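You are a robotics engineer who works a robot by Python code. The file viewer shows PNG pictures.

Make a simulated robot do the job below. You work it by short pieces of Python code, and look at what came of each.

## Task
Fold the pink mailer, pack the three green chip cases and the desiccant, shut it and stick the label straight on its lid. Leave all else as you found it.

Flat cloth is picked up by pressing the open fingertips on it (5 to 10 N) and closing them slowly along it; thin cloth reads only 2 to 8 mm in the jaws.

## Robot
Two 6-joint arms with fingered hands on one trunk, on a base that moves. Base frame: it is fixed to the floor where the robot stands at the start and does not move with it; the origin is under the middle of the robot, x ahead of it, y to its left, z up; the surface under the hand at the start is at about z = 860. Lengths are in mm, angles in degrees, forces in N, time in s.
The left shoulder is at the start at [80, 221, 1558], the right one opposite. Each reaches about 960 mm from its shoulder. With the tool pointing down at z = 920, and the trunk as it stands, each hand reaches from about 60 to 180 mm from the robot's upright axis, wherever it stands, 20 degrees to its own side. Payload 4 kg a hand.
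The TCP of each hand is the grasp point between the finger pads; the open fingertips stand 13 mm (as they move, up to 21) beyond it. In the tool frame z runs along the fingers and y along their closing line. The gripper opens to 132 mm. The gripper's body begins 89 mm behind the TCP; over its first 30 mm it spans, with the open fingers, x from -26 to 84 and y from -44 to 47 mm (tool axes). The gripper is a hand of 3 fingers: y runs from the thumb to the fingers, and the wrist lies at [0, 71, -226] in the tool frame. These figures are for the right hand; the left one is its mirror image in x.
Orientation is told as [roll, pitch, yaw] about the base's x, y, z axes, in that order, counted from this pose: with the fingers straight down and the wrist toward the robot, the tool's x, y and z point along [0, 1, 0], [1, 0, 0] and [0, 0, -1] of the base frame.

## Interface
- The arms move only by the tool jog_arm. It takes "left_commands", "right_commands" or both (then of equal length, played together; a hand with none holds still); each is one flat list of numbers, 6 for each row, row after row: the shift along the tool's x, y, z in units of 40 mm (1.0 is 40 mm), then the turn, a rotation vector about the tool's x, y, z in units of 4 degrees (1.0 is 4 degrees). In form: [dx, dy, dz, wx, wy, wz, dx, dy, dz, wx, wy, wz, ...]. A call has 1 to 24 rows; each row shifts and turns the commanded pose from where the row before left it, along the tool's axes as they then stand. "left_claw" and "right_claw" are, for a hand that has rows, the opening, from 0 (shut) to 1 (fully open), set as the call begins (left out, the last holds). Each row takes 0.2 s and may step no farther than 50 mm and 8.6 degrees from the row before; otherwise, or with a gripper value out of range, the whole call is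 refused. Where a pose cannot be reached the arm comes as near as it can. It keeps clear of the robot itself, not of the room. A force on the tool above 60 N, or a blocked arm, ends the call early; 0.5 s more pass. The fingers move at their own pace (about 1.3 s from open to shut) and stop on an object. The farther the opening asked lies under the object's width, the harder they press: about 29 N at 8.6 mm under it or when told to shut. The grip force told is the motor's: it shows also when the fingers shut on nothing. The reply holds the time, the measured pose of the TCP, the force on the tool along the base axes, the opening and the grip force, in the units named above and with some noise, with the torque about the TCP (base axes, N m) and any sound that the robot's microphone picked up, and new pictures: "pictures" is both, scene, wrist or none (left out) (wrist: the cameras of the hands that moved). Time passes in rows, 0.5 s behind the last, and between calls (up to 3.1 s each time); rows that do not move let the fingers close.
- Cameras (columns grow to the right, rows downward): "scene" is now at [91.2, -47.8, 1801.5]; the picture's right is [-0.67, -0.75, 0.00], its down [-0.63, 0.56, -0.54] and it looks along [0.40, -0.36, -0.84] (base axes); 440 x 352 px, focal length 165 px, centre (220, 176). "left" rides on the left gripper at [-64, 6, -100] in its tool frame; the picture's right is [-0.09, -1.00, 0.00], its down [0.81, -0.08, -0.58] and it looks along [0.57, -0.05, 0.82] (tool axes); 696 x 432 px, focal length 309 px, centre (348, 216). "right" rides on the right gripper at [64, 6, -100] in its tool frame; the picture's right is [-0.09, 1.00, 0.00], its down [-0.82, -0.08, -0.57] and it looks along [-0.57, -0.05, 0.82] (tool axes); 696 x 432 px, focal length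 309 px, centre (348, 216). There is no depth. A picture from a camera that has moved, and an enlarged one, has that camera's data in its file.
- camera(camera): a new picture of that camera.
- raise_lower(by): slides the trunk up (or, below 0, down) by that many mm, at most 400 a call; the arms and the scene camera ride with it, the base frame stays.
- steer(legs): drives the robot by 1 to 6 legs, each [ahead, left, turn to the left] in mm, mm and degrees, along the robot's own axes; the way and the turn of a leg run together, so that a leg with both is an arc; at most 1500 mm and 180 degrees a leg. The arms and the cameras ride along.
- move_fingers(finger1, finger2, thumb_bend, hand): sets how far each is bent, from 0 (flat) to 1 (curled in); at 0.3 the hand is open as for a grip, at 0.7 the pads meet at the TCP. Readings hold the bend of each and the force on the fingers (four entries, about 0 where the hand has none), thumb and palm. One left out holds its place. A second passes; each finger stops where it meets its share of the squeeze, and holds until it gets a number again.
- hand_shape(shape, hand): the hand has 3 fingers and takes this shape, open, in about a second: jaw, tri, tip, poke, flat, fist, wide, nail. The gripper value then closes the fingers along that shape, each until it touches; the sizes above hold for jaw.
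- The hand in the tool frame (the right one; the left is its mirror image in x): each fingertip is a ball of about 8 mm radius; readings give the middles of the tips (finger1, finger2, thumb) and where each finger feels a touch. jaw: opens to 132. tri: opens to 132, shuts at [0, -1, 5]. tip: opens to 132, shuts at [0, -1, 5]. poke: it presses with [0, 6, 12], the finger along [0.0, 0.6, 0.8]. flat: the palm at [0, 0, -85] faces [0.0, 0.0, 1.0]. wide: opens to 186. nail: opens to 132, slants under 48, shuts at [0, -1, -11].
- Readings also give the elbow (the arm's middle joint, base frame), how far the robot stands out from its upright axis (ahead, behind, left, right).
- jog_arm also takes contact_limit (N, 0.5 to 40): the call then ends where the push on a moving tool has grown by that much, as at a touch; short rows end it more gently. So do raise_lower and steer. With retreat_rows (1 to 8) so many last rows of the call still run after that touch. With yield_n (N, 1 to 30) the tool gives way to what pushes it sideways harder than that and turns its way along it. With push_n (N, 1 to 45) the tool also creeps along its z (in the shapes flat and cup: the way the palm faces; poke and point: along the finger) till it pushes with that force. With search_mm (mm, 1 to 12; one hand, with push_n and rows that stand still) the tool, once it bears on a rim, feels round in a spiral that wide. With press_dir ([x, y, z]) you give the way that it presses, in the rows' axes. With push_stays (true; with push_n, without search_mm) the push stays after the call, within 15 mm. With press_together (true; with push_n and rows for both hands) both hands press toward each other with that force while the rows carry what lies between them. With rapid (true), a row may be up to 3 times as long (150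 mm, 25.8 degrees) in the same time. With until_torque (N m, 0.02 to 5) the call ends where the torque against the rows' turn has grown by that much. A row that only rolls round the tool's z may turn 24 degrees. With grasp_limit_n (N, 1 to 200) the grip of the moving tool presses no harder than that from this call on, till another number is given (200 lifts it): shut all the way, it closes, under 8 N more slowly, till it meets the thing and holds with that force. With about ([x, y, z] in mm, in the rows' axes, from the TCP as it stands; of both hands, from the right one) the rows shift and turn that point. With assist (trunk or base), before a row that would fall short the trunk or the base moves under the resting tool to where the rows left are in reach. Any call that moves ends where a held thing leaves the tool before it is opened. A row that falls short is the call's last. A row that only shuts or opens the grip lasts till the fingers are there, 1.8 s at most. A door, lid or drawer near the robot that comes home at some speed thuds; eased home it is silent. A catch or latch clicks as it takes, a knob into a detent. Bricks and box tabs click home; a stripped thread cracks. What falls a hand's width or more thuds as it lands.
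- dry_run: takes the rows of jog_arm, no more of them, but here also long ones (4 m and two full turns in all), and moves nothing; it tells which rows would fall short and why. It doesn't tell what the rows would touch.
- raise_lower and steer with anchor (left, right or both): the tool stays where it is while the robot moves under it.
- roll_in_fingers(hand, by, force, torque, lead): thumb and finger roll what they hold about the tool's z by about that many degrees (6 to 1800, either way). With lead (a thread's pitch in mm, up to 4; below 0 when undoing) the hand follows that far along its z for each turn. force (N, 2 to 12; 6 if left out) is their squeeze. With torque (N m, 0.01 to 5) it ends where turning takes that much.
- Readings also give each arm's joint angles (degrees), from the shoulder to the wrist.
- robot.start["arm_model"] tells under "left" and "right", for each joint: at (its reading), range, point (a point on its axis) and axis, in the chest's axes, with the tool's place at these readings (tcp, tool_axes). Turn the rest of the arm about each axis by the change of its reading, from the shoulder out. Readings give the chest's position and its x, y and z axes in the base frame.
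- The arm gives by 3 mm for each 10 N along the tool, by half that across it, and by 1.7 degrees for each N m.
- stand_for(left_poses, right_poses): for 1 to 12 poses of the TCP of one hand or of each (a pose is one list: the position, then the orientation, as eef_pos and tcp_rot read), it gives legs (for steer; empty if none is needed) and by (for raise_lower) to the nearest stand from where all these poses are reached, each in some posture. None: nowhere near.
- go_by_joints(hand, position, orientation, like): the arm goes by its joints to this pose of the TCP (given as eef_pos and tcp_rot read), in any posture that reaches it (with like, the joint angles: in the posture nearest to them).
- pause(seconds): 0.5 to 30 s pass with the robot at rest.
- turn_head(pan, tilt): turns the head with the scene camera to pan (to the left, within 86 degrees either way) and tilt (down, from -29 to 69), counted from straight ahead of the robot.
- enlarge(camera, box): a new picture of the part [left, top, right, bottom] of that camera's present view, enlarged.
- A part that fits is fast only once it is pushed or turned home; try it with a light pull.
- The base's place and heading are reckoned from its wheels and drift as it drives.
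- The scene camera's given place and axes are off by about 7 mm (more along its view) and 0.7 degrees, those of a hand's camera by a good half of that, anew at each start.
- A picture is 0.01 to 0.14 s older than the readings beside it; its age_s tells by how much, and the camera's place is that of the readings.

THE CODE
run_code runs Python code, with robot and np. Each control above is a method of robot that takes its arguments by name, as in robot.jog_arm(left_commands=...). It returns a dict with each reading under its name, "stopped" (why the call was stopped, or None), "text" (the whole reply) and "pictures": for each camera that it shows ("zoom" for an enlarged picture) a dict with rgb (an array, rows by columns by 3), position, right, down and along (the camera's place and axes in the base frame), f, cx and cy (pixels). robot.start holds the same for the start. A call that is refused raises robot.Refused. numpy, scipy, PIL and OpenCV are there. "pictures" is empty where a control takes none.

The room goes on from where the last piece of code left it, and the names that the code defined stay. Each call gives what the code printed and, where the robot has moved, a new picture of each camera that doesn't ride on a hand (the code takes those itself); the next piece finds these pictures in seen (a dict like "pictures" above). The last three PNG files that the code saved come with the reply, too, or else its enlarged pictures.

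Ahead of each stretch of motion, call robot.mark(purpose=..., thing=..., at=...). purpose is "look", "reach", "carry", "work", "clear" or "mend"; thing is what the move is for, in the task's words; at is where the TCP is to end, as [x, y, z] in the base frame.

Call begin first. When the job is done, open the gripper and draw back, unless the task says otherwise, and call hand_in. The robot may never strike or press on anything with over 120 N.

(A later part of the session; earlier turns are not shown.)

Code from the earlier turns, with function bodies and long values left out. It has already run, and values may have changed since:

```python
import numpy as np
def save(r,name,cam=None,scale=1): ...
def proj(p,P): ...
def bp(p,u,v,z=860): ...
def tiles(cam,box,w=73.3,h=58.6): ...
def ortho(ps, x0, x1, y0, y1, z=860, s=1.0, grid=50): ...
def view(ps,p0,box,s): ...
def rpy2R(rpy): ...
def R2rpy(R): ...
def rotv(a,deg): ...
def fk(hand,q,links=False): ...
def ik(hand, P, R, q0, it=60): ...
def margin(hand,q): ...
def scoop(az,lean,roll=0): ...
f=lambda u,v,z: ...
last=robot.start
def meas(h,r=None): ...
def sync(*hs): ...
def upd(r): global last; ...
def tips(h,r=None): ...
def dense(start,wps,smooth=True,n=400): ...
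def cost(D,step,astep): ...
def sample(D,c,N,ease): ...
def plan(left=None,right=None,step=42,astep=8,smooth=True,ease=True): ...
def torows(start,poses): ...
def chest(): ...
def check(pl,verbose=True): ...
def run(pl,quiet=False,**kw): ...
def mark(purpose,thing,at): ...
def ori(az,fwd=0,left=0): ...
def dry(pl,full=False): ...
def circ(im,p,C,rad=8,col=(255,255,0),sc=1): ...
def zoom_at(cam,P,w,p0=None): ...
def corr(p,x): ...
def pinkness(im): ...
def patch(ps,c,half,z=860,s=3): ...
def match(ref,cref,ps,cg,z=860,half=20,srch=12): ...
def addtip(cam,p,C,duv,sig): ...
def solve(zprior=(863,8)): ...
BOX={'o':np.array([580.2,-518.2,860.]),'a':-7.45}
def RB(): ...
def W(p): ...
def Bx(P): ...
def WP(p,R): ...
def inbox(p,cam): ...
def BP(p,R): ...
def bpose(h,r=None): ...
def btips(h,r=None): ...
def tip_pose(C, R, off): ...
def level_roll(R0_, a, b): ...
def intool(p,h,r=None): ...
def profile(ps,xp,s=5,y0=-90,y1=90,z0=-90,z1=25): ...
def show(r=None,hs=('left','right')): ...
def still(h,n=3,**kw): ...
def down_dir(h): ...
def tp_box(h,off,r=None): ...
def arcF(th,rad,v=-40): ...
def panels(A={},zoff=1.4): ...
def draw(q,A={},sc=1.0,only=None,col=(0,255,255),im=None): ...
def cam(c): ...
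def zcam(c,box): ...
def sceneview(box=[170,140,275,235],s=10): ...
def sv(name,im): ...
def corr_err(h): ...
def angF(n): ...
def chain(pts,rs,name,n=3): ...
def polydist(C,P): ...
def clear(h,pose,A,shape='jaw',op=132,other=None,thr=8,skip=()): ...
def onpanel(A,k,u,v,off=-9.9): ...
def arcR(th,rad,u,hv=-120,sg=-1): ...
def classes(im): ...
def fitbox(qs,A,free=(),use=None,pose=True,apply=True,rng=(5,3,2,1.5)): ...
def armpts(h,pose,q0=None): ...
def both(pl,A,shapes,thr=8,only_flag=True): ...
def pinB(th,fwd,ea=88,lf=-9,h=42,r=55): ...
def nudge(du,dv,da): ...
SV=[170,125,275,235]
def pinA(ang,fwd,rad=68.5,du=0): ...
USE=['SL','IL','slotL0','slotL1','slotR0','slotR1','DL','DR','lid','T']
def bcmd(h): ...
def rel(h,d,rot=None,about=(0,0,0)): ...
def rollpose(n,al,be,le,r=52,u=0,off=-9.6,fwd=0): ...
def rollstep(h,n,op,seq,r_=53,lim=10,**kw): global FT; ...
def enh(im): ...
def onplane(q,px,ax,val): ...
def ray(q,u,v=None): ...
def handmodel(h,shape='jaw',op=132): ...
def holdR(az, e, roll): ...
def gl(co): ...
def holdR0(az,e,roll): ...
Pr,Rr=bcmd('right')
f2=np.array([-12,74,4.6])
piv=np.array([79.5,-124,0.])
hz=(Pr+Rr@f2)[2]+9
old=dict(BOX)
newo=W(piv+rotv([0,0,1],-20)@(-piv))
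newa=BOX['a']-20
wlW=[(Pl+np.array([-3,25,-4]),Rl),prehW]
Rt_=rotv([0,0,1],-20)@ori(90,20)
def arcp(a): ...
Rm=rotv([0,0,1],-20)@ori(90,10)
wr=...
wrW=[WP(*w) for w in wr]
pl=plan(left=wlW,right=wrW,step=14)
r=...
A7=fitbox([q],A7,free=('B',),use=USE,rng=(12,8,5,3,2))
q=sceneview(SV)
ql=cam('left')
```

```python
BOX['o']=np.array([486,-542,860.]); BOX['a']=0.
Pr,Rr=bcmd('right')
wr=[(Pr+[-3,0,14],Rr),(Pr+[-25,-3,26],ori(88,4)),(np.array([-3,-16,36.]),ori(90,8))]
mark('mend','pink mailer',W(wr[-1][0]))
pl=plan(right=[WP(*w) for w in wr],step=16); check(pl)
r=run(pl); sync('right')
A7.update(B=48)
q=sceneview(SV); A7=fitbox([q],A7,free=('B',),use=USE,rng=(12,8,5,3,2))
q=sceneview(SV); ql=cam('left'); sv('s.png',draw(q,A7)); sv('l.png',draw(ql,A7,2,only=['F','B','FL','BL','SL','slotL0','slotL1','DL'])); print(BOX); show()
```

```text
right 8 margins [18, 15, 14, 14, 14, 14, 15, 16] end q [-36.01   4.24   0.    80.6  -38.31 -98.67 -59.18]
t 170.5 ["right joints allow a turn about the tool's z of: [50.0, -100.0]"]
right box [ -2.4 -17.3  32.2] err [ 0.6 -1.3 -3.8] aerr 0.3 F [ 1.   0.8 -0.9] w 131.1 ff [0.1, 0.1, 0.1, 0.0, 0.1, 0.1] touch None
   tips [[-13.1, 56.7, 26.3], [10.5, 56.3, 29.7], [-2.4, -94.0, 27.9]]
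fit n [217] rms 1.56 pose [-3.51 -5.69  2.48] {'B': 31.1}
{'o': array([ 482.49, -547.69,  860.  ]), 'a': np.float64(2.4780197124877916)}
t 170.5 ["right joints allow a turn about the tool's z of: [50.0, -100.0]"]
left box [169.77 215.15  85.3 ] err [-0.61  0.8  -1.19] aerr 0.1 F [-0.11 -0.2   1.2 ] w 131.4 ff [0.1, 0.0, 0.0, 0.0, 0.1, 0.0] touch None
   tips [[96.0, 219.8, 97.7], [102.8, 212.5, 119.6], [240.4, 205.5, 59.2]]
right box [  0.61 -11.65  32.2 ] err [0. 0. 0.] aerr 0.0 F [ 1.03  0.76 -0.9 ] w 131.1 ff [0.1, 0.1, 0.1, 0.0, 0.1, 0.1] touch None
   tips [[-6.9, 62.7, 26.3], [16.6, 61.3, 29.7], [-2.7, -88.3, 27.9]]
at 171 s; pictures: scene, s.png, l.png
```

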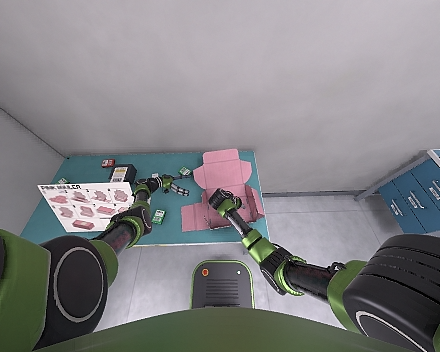

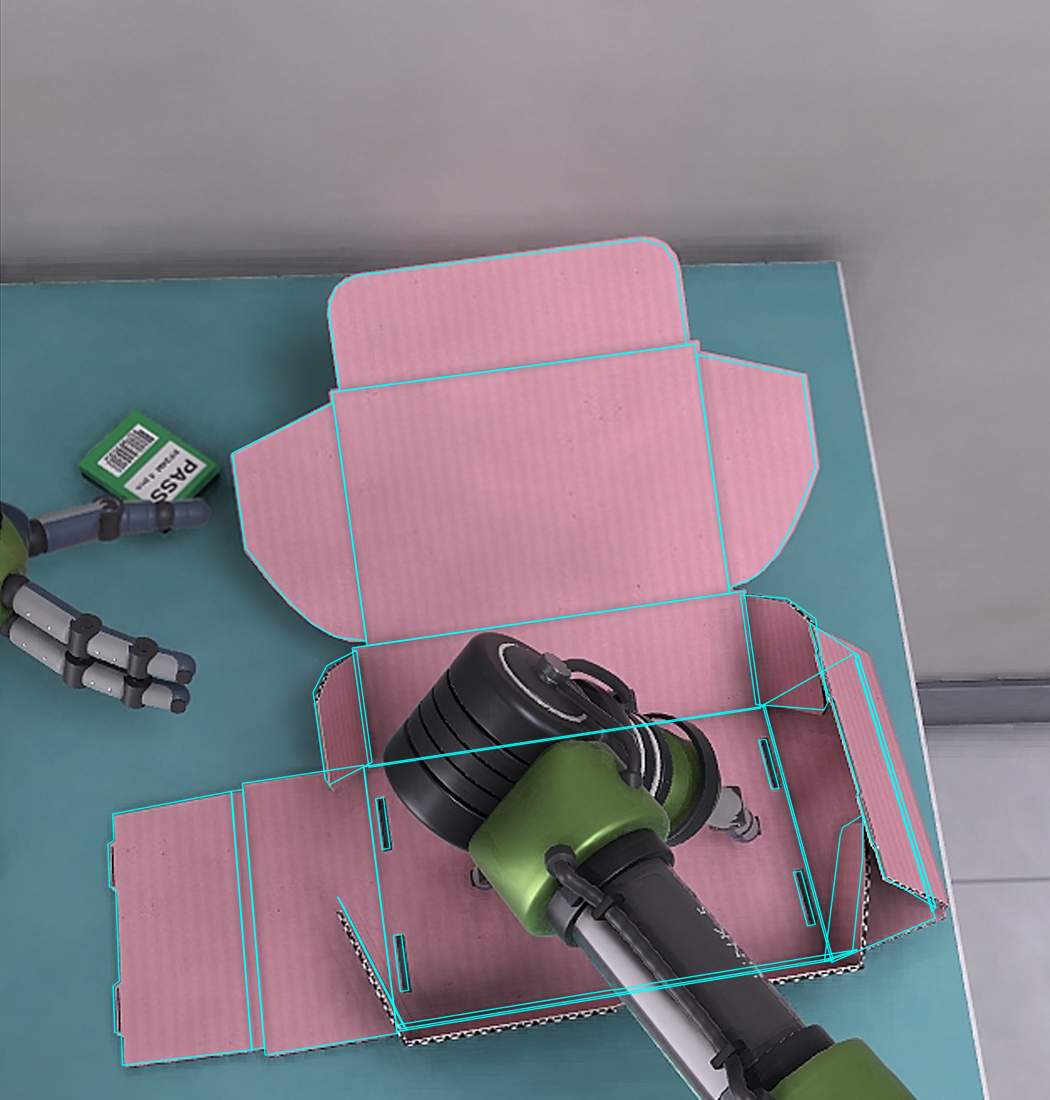

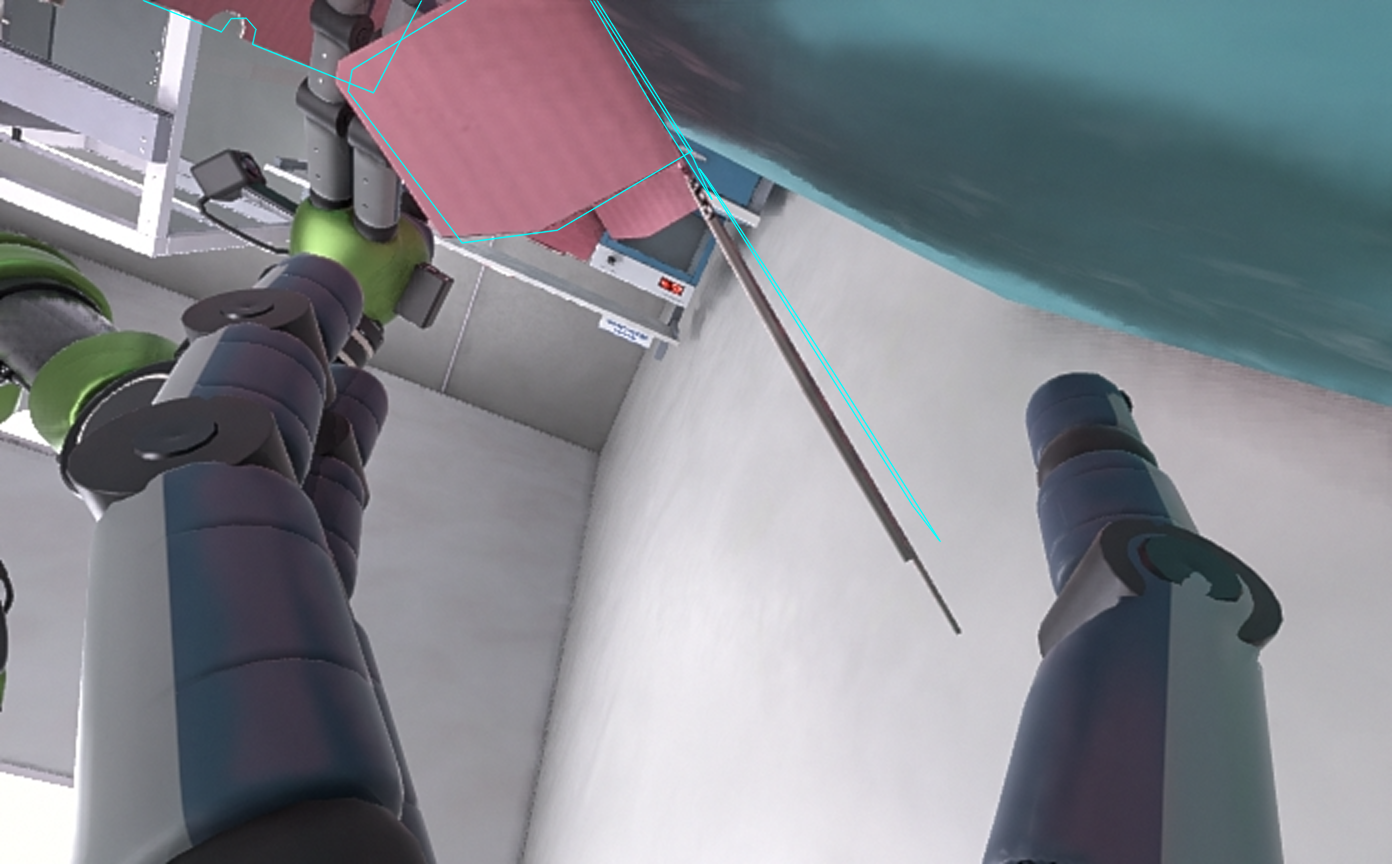

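```python
A7=fitbox([q,ql],dict(A7,B=33,F=74),free=('B',),use=USE,rng=(5,3,2)); print(BOX)
def dists(h,pose,A,shape='jaw',op=132):
    nm,C,rad=handmodel(h,shape,op); C=pose[0]+C@pose[1].T
    return np.array(nm),{k:polydist(C,P)-rad-1.4 for k,P in panels(A,zoff=0)[0].items() if not k.startswith('slot')},C[:,2]-rad
def jq(h,pose,q0):
    c,Ax=chest(); P,R=WP(*pose); return ik(h,Ax.T@(P-c),Ax.T@R,q0)
opH=124; TH2=np.array([0,-(opH/2+8),4.])
def hookpose(th,r_,vt,az,e,roll,off=-12.5):
    return tip_pose(onpanel({'B':th},'B',79.5+r_,vt,off),holdR(az,e,roll),TH2)
keepB=dict(BOX); qL=np.array(last['left_joint angles'])
for o_,a_ in (((482.5,-547.7),2.5),((540,-547),-4),((560,-530),-8),((580,-547),-8),((560,-560),-12)):
    BOX['o']=np.array([*o_,860.]); BOX['a']=a_
    print(o_,a_,[jq('left',hookpose(*x),qL)[0].round().astype(int)[[3,5,6]].tolist() for x in ((89,58,104,177,15,-13),(60,60,104,168,20,-16),(34,60,104,160,28,-14))], jq('right',(np.array([0,-150,140.]),ori(90,0)),last['right_joint angles'])[0].round())
BOX.update(keepB)
for x in ((89,58,104,177,15,-13),(75,60,104,172,17,-16),(60,60,104,168,20,-16),(47,60,104,164,24,-16),(34,60,104,160,28,-14),(28,60,104,160,28,-14)):
    print(x,clear('left',hookpose(*x),dict(A7,B=max(x[0],33)),'jaw',opH,thr=8))
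```

```text
fit n [205, 3] rms 0.63 pose [ 0.12 -0.9   0.36] {'B': 35.3}
{'o': array([ 482.64, -548.58,  860.  ]), 'a': np.float64(2.8392608282194636)}
(482.5, -547.7) 2.5 [[74, -49, 165], [67, -56, 168], [58, -58, 160]] [ -16.    2.    0.  101.  -41. -104.  -94.]
(540, -547) -4 [[56, -55, 162], [42, -59, 159], [11, -57, 138]] [ -15.    9.    0.   92.  -41. -106.  -88.]
(560, -530) -8 [[43, -59, 156], [5, -59, 139], [33, -63, 153]] [ -17.   12.    0.   89.  -40. -109.  -83.]
(580, -547) -8 [[35, -57, 153], [-8, -56, 133], [33, -60, 155]] [ -14.   15.    0.   85.  -40. -107.  -84.]
(560, -560) -12 [[34, -59, 153], [-7, -58, 134], [33, -62, 155]] [ -13.   10.    0.   91.  -41. -110.  -83.]
(89, 58, 104, 177, 15, -13) ['B-th -2', 'lid-th 5', 'FL-f1 -1', 'BL-th -1', 'DL-th 4']
(75, 60, 104, 172, 17, -16) ['B-th -2', 'lid-th 4', 'FL-f1 7', 'BL-th -1', 'DL-th 2']
(60, 60, 104, 168, 20, -16) ['B-th -3', 'lid-th 3', 'BL-th -2', 'DL-th 1']
(47, 60, 104, 164, 24, -16) ['B-th -4', 'lid-th 2', 'BL-th -4', 'DL-th -1']
(34, 60, 104, 160, 28, -14) ['B-th -6', 'lid-th 1', 'BL-th -6', 'DL-th -2']
(28, 60, 104, 160, 28, -14) ['B-th -1', 'lid-th 5', 'BL-th -1', 'DL-th -0']
at 171 s; pictures: none, as the robot has not moved
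```

```python
TH2=np.array([0,-75,4.])
A7.update(B=35,F=74,FL=68,BL=70)
hk=[(27,54,175,160,30,-16,-13),(27,53,130,160,29,-15,-13),(28,53,108,160,28,-15,-14),(37,53,106,161,27,-16,-15),(48,54,106,164,23,-17,-15),(60,55,105,168,18,-19,-14),(71,55,104,172,15,-19,-13),(80,55,104,175,14,-18,-13)]
HK=[hookpose(*x) for x in hk]
qq=qL
for x,p in zip(hk,HK):
    qq,e_=jq('left',p,qq); print(x[0],qq.round()[[3,5,6]],clear('left',p,dict(A7,B=max(x[0],35)),'jaw',132,thr=9),'lowf',(p[0]+p[1]@[-12,74,5]).round(),'th',(p[0]+p[1]@TH2).round())
for F_ in (74,82,90): print(F_,panels(dict(F=F_,FL=68),0)[0]['FL'][3:].round(1).tolist())
```

```text
27 [ 59. -65. 158.] [] lowf [-10. 210.  39.] th [134. 175.  14.]
27 [ 59. -60. 159.] ['FL-f2tip 6', 'IL-cam 7'] lowf [-10. 167.  37.] th [133. 130.  14.]
28 [ 58. -58. 160.] ['B-th 1', 'FL-f1tip -1', 'BL-th 2', 'IL-cam 5'] lowf [-10. 146.  37.] th [133. 108.  14.]
37 [ 61. -58. 164.] ['B-th -4', 'lid-th 8', 'FL-f1tip 2', 'BL-th -3', 'DL-th 7'] lowf [-12. 140.  47.] th [131. 106.  21.]
48 [ 63. -58. 167.] ['B-th -2', 'lid-th 8', 'FL-f1 5', 'BL-th -2', 'DL-th 6'] lowf [-17. 133.  61.] th [127. 106.  31.]
60 [ 67. -56. 171.] ['B-th -2', 'lid-th 7', 'FL-f1 7', 'BL-th -2', 'DL-th 6'] lowf [-25. 123.  77.] th [119. 105.  42.]
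71 [ 70. -54. 173.] ['B-th -3', 'lid-th 7', 'FL-f1 7', 'BL-th -3', 'DL-th 6'] lowf [-35. 114.  85.] th [110. 104.  49.]
80 [ 73. -51. 172.] ['B-th -3', 'lid-th 6', 'FL-f1 7', 'BL-th -3', 'DL-th 6'] lowf [-44. 107.  87.] th [102. 104.  53.]
74 [[-27.5, 148.3, 73.9], [-53.5, 138.7, 79.0], [-98.9, 120.0, 69.1]]
82 [[-17.9, 148.3, 66.0], [-43.0, 138.7, 74.6], [-89.3, 120.0, 71.1]]
90 [[-9.5, 148.3, 56.8], [-33.1, 138.7, 68.8], [-79.5, 120.0, 71.8]]
at 171 s; pictures: none, as the robot has not moved
```

```python
hk=[(30,54,172,158,31,-16,-13),(29.5,53,130,157,30,-15,-13),(30,53,108,157,29,-15,-14),(37,53,106,158,27,-16,-15),(48,54,106,161,22,-17,-15),(60,55,105,165,16,-17,-14),(71,55,104,168,13,-17,-13),(80,55,104,171,12,-17,-13)]
HK=[hookpose(*x) for x in hk]
qq=qL
for x,p in zip(hk,HK):
    qq,e_=jq('left',p,qq); print(x[0],qq.round()[[3,5,6]],clear('left',p,dict(A7,B=max(x[0],35)),'jaw',132,thr=9),'lowf',(p[0]+p[1]@[-12,74,5]).round(),'th',(p[0]+p[1]@TH2).round())
Pl,Rl=bcmd('left')
wl=[(np.array([95,222,62.]),holdR(162,27,-17)),HK[0],HK[1],HK[2]]
Rp=level_roll(ori(90,6),[12,74,4.8],[0,-75,4])
wr=[(np.array([-3,-22,17.5]),Rp)]
pl=plan(left=[WP(*w) for w in wl],right=[WP(*w) for w in wr],step=22); check(pl); dry(pl)
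both(pl,A7,{'left':('jaw',132),'right':('jaw',132)},thr=7)
```

```text
30 [ 60. -66. 158.] [] lowf [ -9. 212.  42.] th [133. 172.  17.]
29.5 [ 58. -62. 158.] [] lowf [ -9. 174.  39.] th [132. 130.  16.]
30 [ 57. -60. 159.] ['B-th 0', 'FL-f1tip 1', 'BL-th 1', 'DL-th 8'] lowf [ -8. 153.  39.] th [132. 108.  16.]
37 [ 58. -60. 161.] ['B-th -3', 'lid-th 8', 'FL-f1tip 0', 'BL-th -3', 'DL-th 6'] lowf [-10. 148.  47.] th [131. 106.  21.]
48 [ 60. -61. 164.] ['B-th -1', 'lid-th 8', 'FL-f1tip 2', 'BL-th -1', 'DL-th 6'] lowf [-15. 141.  61.] th [127. 106.  31.]
60 [ 60. -61. 165.] ['B-th -1', 'lid-th 8', 'FL-f1 1', 'BL-th -0', 'DL-th 7'] lowf [-24. 133.  73.] th [119. 105.  42.]
71 [ 63. -60. 166.] ['B-th -1', 'lid-th 7', 'FL-f1 1', 'BL-th -1', 'DL-th 8'] lowf [-35. 126.  80.] th [110. 104.  49.]
80 [ 67. -57. 167.] ['B-th -2', 'lid-th 7', 'FL-f1 3', 'BL-th -1', 'DL-th 8'] lowf [-44. 119.  84.] th [102. 104.  53.]
left 11 margins [10, 8, 8, 9, 11, 12, 13, 13, 13, 13, 13] end q [ 11.81   8.72   0.    57.11  66.65 -60.26 158.9 ]
right 11 margins [17, 17, 17, 18, 18, 19, 19, 19, 20, 20, 20] end q [-33.95   4.37   0.    77.56 -37.66 -94.37 -62.37]
every row is in reach
6 {'left': [], 'right': ['base-thtip 6']} L-R f2tip f1 137
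7 {'left': [], 'right': ['base-thtip 5']} L-R f2tip f1 120
8 {'left': [], 'right': ['base-thtip 3']} L-R f2tip f1 103
9 {'left': ['B-th 4', 'FL-f1tip 6', 'BL-th 4'], 'right': ['base-thtip 2']} L-R f2tip f1 89
10 {'left': ['B-th 0', 'FL-f1tip 1', 'BL-th 1'], 'right': ['base-thtip 1']} L-R f2tip f2 82
at 171 s; pictures: scene
```

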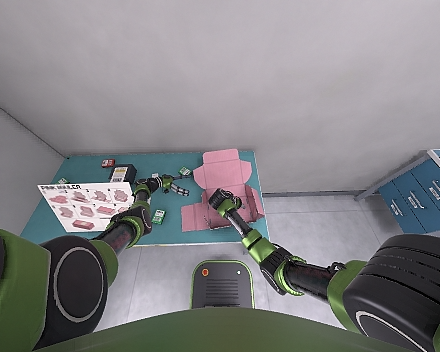

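```python
mark('reach','pink mailer',W(HK[2][0]))
r=run(pl)
if not r['stopped']:
    r=still('right',2,push_n=13,push_stays=True); show(r)
q=sceneview(SV); A7=fitbox([q],A7,free=('B',),use=USE,rng=(5,3,2))
q=sceneview(SV); ql=cam('left'); sv('s.png',draw(q,A7)); sv('l.png',draw(ql,A7,2,only=['F','B','FL','BL','SL','slotL0','slotL1','DL'])); print(BOX)
```

```text
t 173.4 ["left joints allow a turn about the tool's z of: [50.0, -10.0]", "right joints allow a turn about the tool's z of: [250.0, -100.0]"]
left box [ 61.74 131.39  32.9 ] err [-1.66  0.52 -1.69] aerr 0.2 F [-0.49  0.22 -0.3 ] w 131.4 ff [0.1, 0.0, 0.0, 0.0, 0.1, 0.0] touch None
   tips [[-9.8, 153.2, 37.3], [-8.9, 140.4, 57.6], [131.5, 108.2, 13.9]]
right box [ -3.08 -22.89  16.5 ] err [-0.08 -0.89 -1.  ] aerr 0.4 F [-0.32 -0.48 -0.8 ] w 131.1 ff [0.1, 0.0, 0.1, 0.0, 0.1, 0.1] touch None
   tips [[-14.6, 51.0, 11.2], [9.1, 50.8, 13.8], [-2.6, -99.6, 12.0]]
t 174.4 ["right joints allow a turn about the tool's z of: [250.0, -100.0]"]
left box [ 61.43 131.2   33.4 ] err [-1.97  0.34 -1.19] aerr 0.3 F [-0.12  0.23 -0.19] w 131.4 ff [0.0, 0.0, 0.0, 0.0, 0.1, 0.1] touch None
   tips [[-10.1, 153.0, 37.6], [-9.2, 140.2, 57.9], [131.2, 108.0, 14.5]]
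right box [ -1.78 -22.86  14.5 ] err [ 1.22 -0.86 -3.  ] aerr 0.4 F [-1.89 -1.42  9.78] w 130.9 ff [9.4, 0.1, 0.0, 0.0, 6.9, 0.1] touch [[14.8, 79.2, 11.2], None, [1.1, -76.1, 9.6]]
   tips [[-13.4, 52.4, 8.9], [10.2, 50.9, 12.1], [-1.2, -99.5, 10.1]]
fit n [197] rms 0.50 pose [-0.03  0.08  0.  ] {'B': 35.4}
{'o': array([ 482.61, -548.51,  860.  ]), 'a': np.float64(2.8406264133111963)}
at 174 s; pictures: scene, s.png, l.png
```

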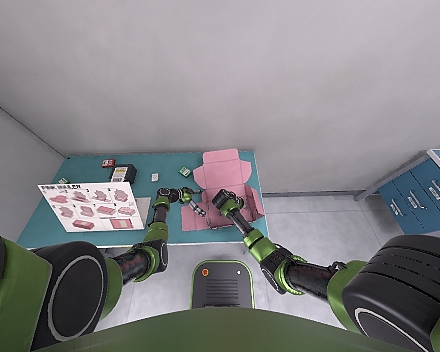

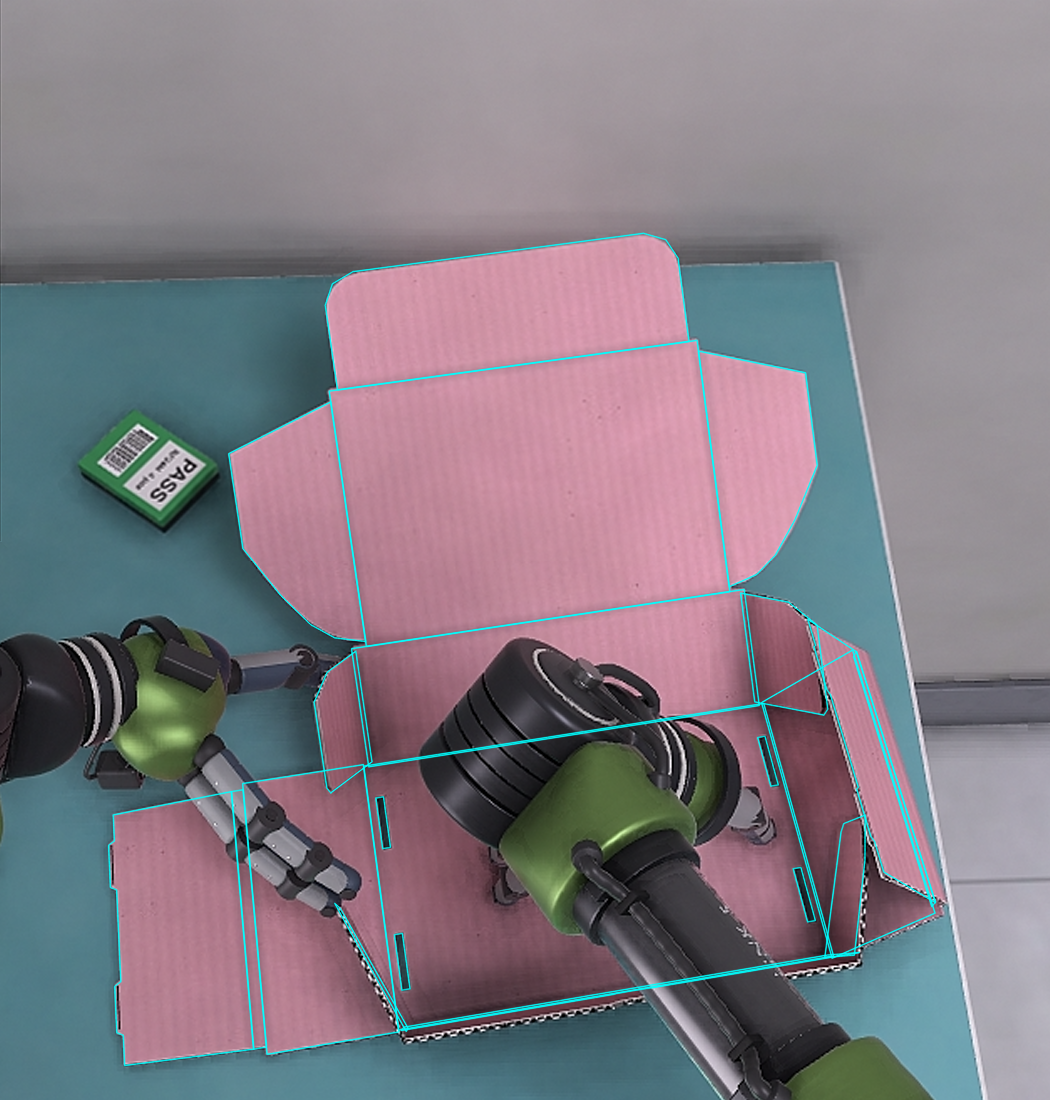

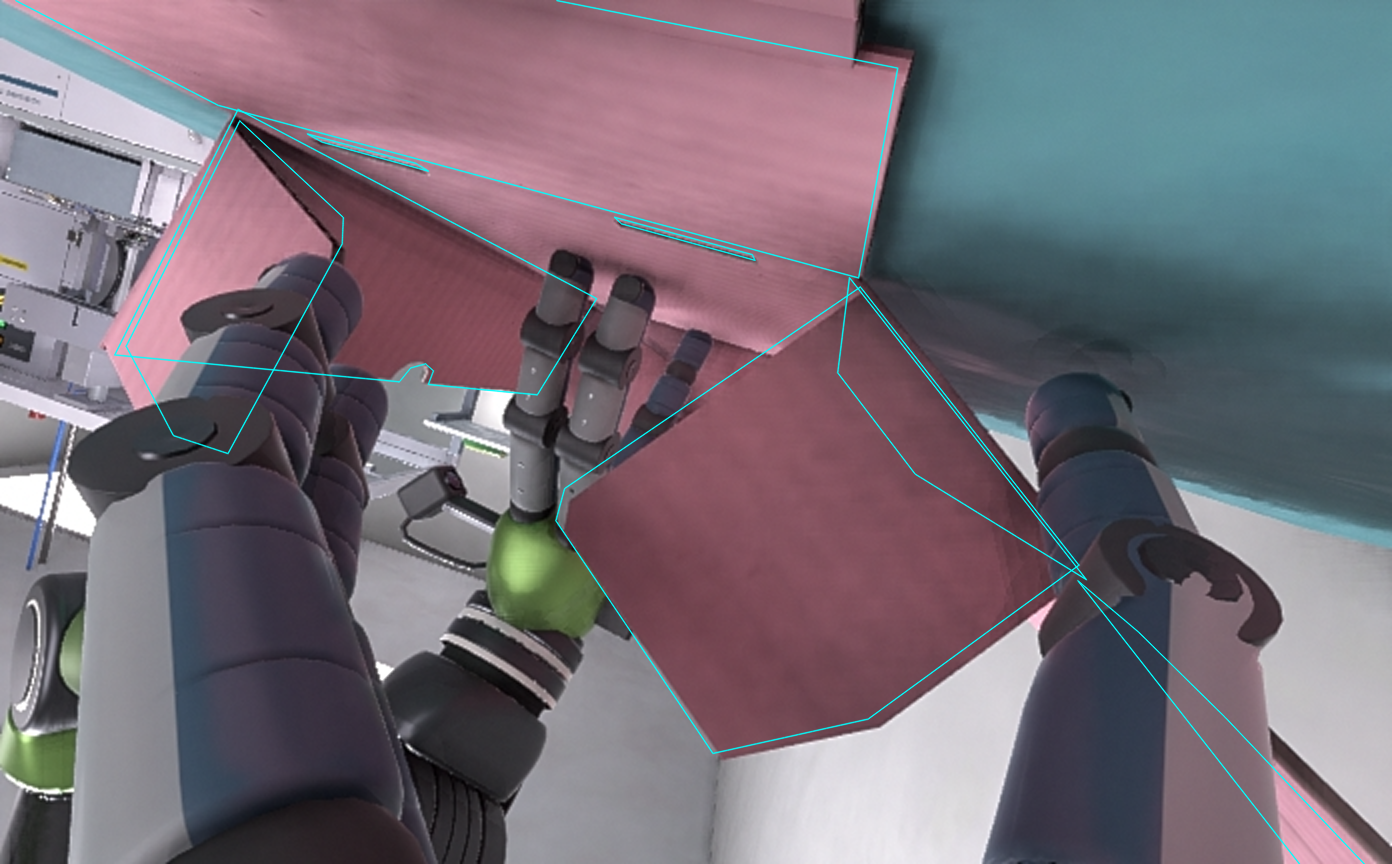

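```python
A7.update(F=72,FL=69)
hk=[(38,54,106,158,26,-17,-15),(48,56,106,161,21,-19,-15),(60,57,105,165,15,-19,-14),(71,57,104,168,12.5,-18.5,-13),(79,57,104,171,12,-17.5,-13)]
HK=[hookpose(*x) for x in hk]
for x,p in zip(hk,HK):
    qq,e_=jq('left',p,qq); print(x[0],qq.round()[[3,5,6]],clear('left',p,dict(A7,B=max(x[0],35)),'jaw',132,thr=9),'lowf',(p[0]+p[1]@[-12,74,5]).round())
OFF=np.array([1.8,0,1.5])
pl=plan(left=[WP(p+OFF,R_) for p,R_ in HK],step=9,astep=3); check(pl)
mark('work','pink mailer',W(HK[-1][0]))
r=run(pl); show(r,['right'])
q=sceneview(SV); A7=fitbox([q],dict(A7,B=80),free=('B',),use=USE,rng=(8,5,3,2))
q=sceneview(SV); ql=cam('left'); sv('s.png',draw(q,A7)); sv('l.png',draw(ql,A7,2,only=['F','B','FL','BL','SL','slotL0','slotL1','DL'])); print(BOX)
```

```text
38 [ 58. -61. 163.] ['B-th -3', 'lid-th 7', 'FL-f1tip 3', 'BL-th -2', 'DL-th 5'] lowf [-10. 147.  51.]
48 [ 59. -61. 167.] ['B-th -1', 'lid-th 7', 'FL-f1tip 6', 'BL-th -1', 'DL-th 5'] lowf [-13. 140.  67.]
60 [ 61. -61. 168.] ['B-th -1', 'lid-th 7', 'FL-f1 5', 'BL-th -0', 'DL-th 6'] lowf [-22. 132.  79.]
71 [ 64. -60. 169.] ['B-th -1', 'lid-th 6', 'FL-f1 5', 'BL-th -1', 'DL-th 6'] lowf [-33. 126.  86.]
79 [ 67. -57. 169.] ['B-th -2', 'lid-th 6', 'FL-f1 4', 'BL-th -1', 'DL-th 6'] lowf [-42. 119.  87.]
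left 10 margins [11, 8, 6, 4, 4, 3, 3, 2, 2, 2] end q [ 13.54  -2.11   0.    67.61  80.69 -56.98 169.18]
t 177.1 ["left joints allow a turn about the tool's z of: [70.0, 0.0]"]
left box [ 33.06 115.51  77.9 ] err [-1.11  1.09 -1.26] aerr 0.3 F [ 1.93  2.51 -0.7 ] w 131.4 ff [0.1, 0.0, 0.0, 0.0, 3.3, 0.0] touch [None, None, [-0.5, -63.7, -9.2]]
   tips [[-41.1, 120.1, 87.7], [-35.0, 114.2, 110.2], [104.9, 105.4, 54.7]]
t 177.1 ["left joints allow a turn about the tool's z of: [70.0, 0.0]"]
right box [ -1.84 -22.73  14.8 ] err [ 1.13 -0.65 -2.7 ] aerr 0.3 F [-1.73 -2.62 12.3 ] w 131.0 ff [7.2, 0.0, 0.1, 0.0, 5.1, 0.0] touch [[13.2, 79.1, 11.2], None, [0.6, -75.8, 11.0]]
   tips [[-13.3, 52.6, 8.9], [10.3, 51.0, 12.2], [-1.4, -98.0, 9.8]]
fit n [211] rms 0.72 pose [-0.48 -0.03 -0.11] {'B': 75.1}
{'o': array([ 482.13, -548.56,  860.  ]), 'a': np.float64(2.72611439703041)}
at 177 s; pictures: scene, s.png, l.png
```

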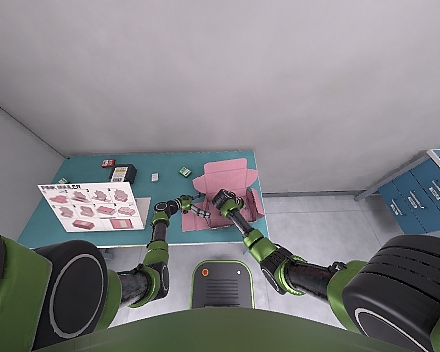

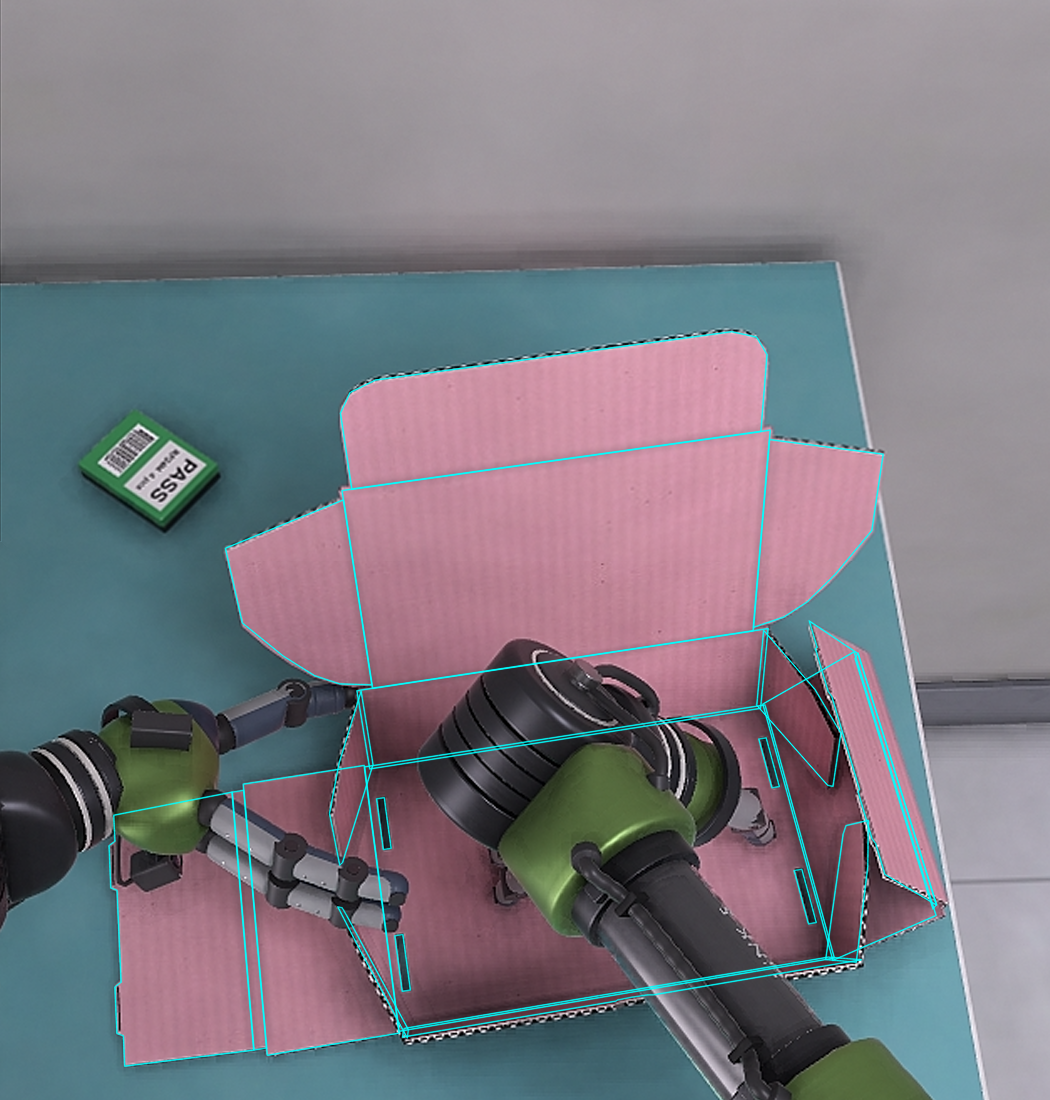

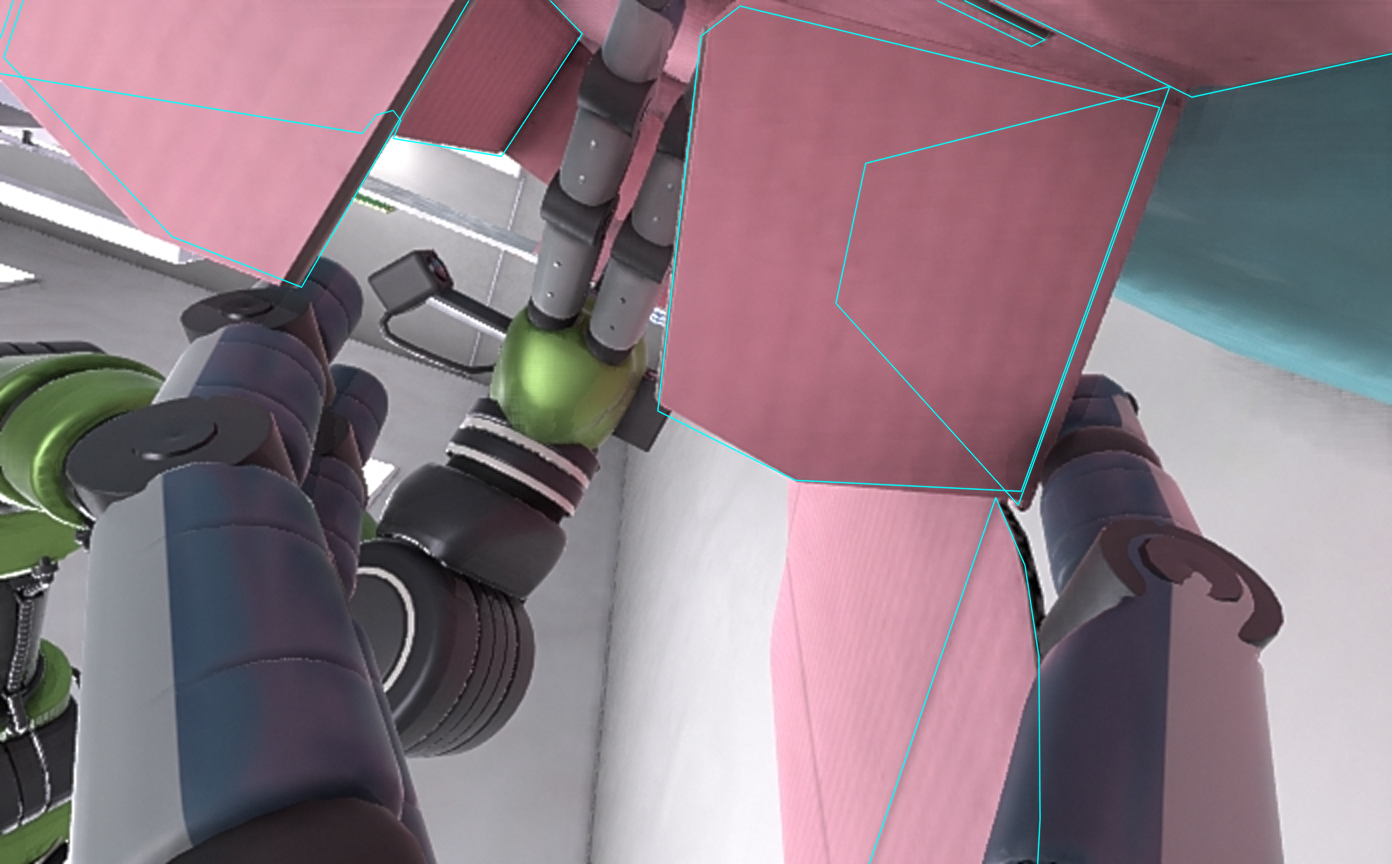

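```python
def hp2(op,az,e,roll,T=(91.8,104,56)):
    return tip_pose(T,holdR(az,e,roll),[0,-(op/2+9),4.])
def flc(p,op,F_):
    nm,D,tb=dists('left',p,dict(A7,F=F_,B=89),'jaw',op); i=D['FL'].argmin(); C=(p[0]+handmodel('left','jaw',op)[1]@p[1].T)[i]
    return round(D['FL'][i]+1.4,1),C.round().tolist(),round(tb.min(),1)
for op,F_,rolls in ((132,72,(-17.5,-16.5,-15.5)),(120,81,(-15,-14,-13)),(109,90,(-14,-13,-12,-11,-10))):
    for ro in rolls: 
        p=hp2(op,172,12,ro); print(op,F_,ro,flc(p,op,F_),jq('left',p,qq)[0][6].round())
```

```text
132 72 -17.5 (np.float64(4.9), [-44.0, 139.0, 91.0], np.float64(20.5)) 170.0
132 72 -16.5 (np.float64(2.4), [-44.0, 140.0, 89.0], np.float64(18.8)) 168.0
132 72 -15.5 (np.float64(-0.1), [-45.0, 140.0, 87.0], np.float64(17.2)) 166.0
120 81 -15 (np.float64(1.3), [-35.0, 139.0, 83.0], np.float64(14.9)) 165.0
120 81 -14 (np.float64(-0.9), [-36.0, 140.0, 81.0], np.float64(13.4)) 163.0
120 81 -13 (np.float64(-3.1), [-36.0, 140.0, 78.0], np.float64(11.8)) 161.0
109 90 -14 (np.float64(2.7), [-27.0, 139.0, 78.0], np.float64(12.1)) 163.0
109 90 -13 (np.float64(0.7), [-27.0, 139.0, 76.0], np.float64(10.6)) 161.0
109 90 -12 (np.float64(-1.2), [-27.0, 140.0, 74.0], np.float64(9.2)) 159.0
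109 90 -11 (np.float64(-3.1), [-27.0, 140.0, 72.0], np.float64(7.8)) 158.0
109 90 -10 (np.float64(-5.0), [-28.0, 140.0, 70.0], np.float64(6.5)) 156.0
at 177 s; pictures: none, as the robot has not moved
```

```python
OFF=np.array([1.0,-1,1.2])
def wp(p): return WP(p[0]+OFF,p[1])
pA=hp2(132,172,13,-15.3); pB=hp2(120,172,14.5,-13.0); pC=hp2(109,172,15,-10.6)
print(flc(pA,132,72),flc(pB,120,81),flc(pC,109,90))
mark('work','pink mailer',W(pC[0]))
r=run(plan(left=[wp(hp2(132,171.5,12.5,-17.2,(96,104,56))),wp(pA)],step=6,astep=2,ease=False))
if np.linalg.norm(r['left_force'])<15 and not r['stopped']:
    r=run(plan(left=[wp(pB)],ease=False),left_claw=120/132,grasp_limit_n=30)
q=sceneview(SV); ql=cam('left'); A8=fitbox([q,ql],dict(A7,B=88,F=80),free=('B','F'),use=USE,rng=(5,3,2),apply=False)
sv('s.png',draw(q,A8)); sv('l.png',draw(ql,A8,2,only=['F','B','FL','BL','SL','slotL0','slotL1','DL']))
```

```text
(np.float64(-0.3), [-45.0, 140.0, 86.0], np.float64(18.9)) (np.float64(-2.4), [-36.0, 139.0, 79.0], np.float64(16.9)) (np.float64(-3.1), [-28.0, 139.0, 72.0], np.float64(13.4))
t 178.3 ["left joints allow a turn about the tool's z of: [80.0, 0.0]"]
left box [ 22.17 114.94  75.9 ] err [ 1.08  2.42 -1.48] aerr 0.6 F [3.91 2.22 0.6 ] w 131.4 ff [0.7, 0.0, 0.1, 0.1, 4.5, 0.1] touch [[-18.7, 69.0, -13.9], None, [-1.4, -64.4, -8.7]]
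   tips [[-52.4, 118.4, 82.7], [-47.1, 112.4, 105.3], [95.1, 106.1, 55.6]]
t 179.1 ["left joints allow a turn about the tool's z of: [80.0, 0.0]"]
left box [ 27.01 115.71  73.6 ] err [0.79 3.37 0.37] aerr 0.5 F [5.45 5.05 3.8 ] w 129.1 ff [4.8, 0.0, 0.0, 0.0, 4.9, 0.0] touch [[-17.8, 69.6, -14.0], None, [0.8, -61.7, -10.0]]
   tips [[-43.3, 118.0, 76.8], [-38.2, 111.9, 98.6], [97.2, 105.7, 56.1]]
fit n [137, 6] rms 0.66 pose [ 0.22 -0.    0.07] {'B': 83.0, 'F': 80.0}
at 179 s; pictures: scene, s.png, l.png
```

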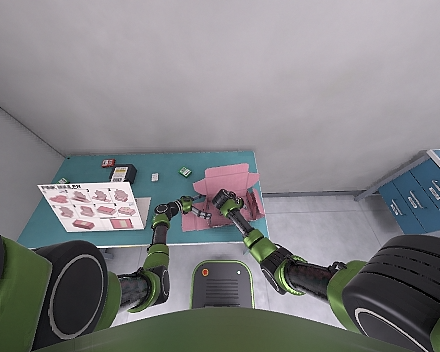

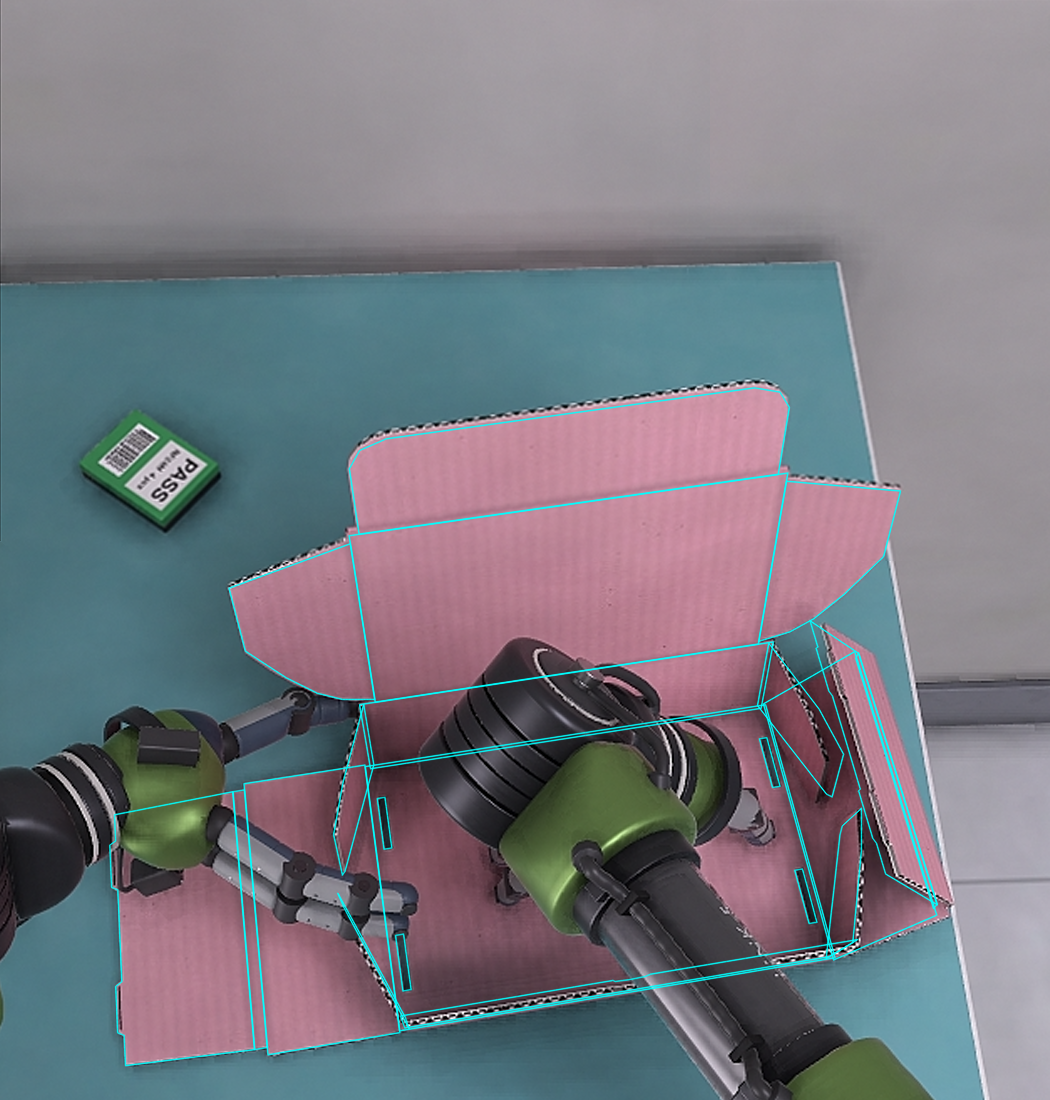

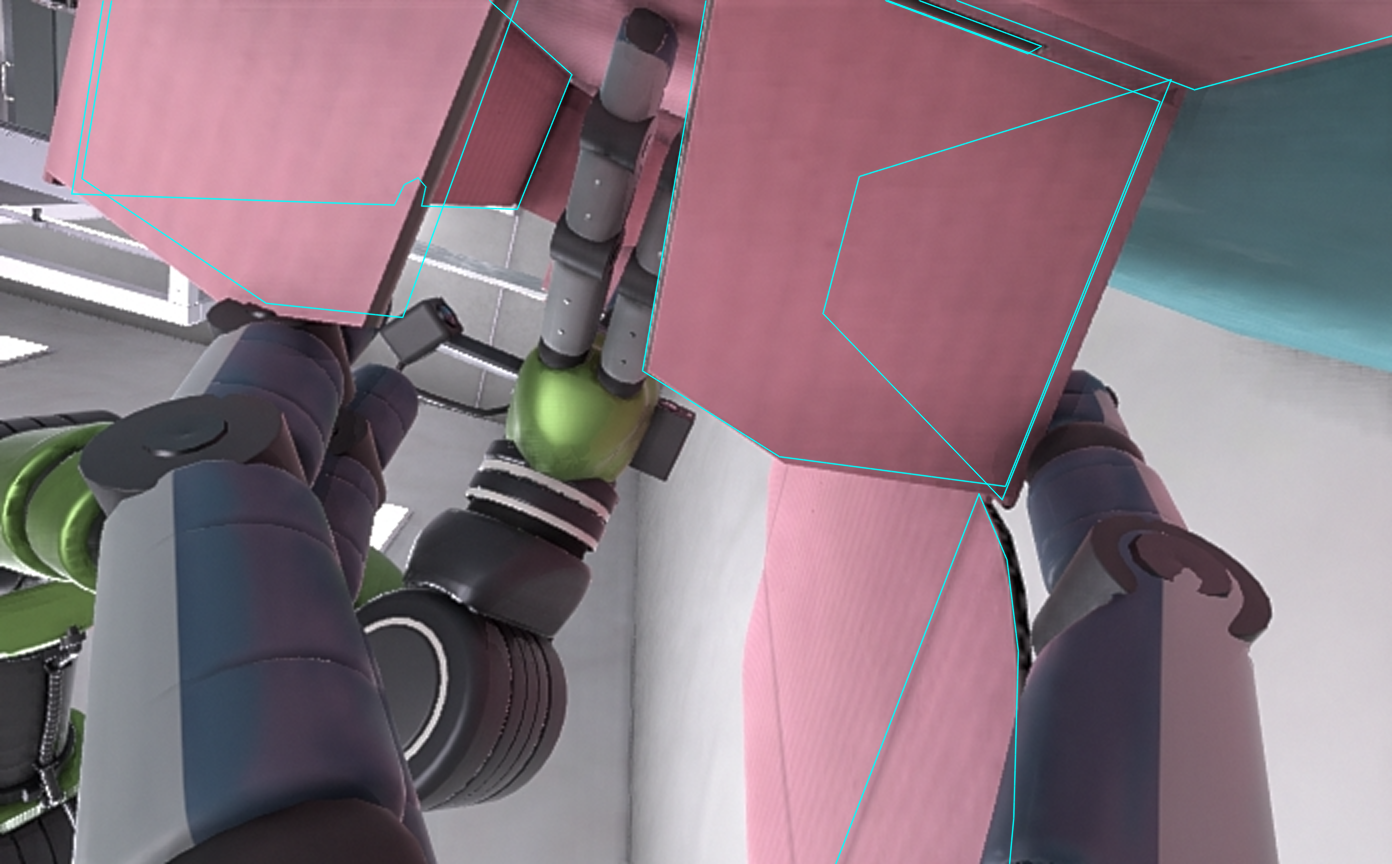

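```python
print(last['left_bend'],last['left_fingertips'])
r=upd(robot.move_fingers(finger1=0.385,finger2=0.385,thumb_bend=0.365,hand='left')); show(r,['left']); print(r['left_bend'],r['left_fingertips'])
q=sceneview(SV); ql=cam('left'); A8=fitbox([q,ql],dict(A7,B=88,F=82),free=('B','F'),use=USE,rng=(5,3,2),apply=False)
sv('s.png',draw(q,A8)); sv('l.png',draw(ql,A8,2,only=['F','B','FL','BL','SL','slotL0','slotL1','DL']))
```

```text
[0.33, 0.33, 0.3] [[-11.4, 69.2, 6.1], [11.8, 68.7, 5.9], [0.0, -72.9, 4.8]]
t 180.3 []
left box [ 25.58 112.98  74.7 ] err [-0.64  0.63  1.47] aerr 0.6 F [4.02 1.74 3.75] w 130.9 ff [4.8, 0.1, 0.0, 0.0, 1.8, 0.0] touch [[-17.8, 70.1, -16.4], None, [0.5, -67.1, -13.2]]
   tips [[-44.5, 118.2, 78.0], [-31.8, 110.5, 98.2], [99.7, 107.0, 56.9]]
[0.33, 0.38, 0.36] [[-12.1, 69.2, 4.0], [11.5, 60.8, 4.6], [-0.6, -76.5, -0.3]]
fit n [102, 6] rms 1.16 pose [-1.74 -1.01 -0.54] {'B': 85.9, 'F': 82.0}
at 180 s; pictures: scene, s.png, l.png
```

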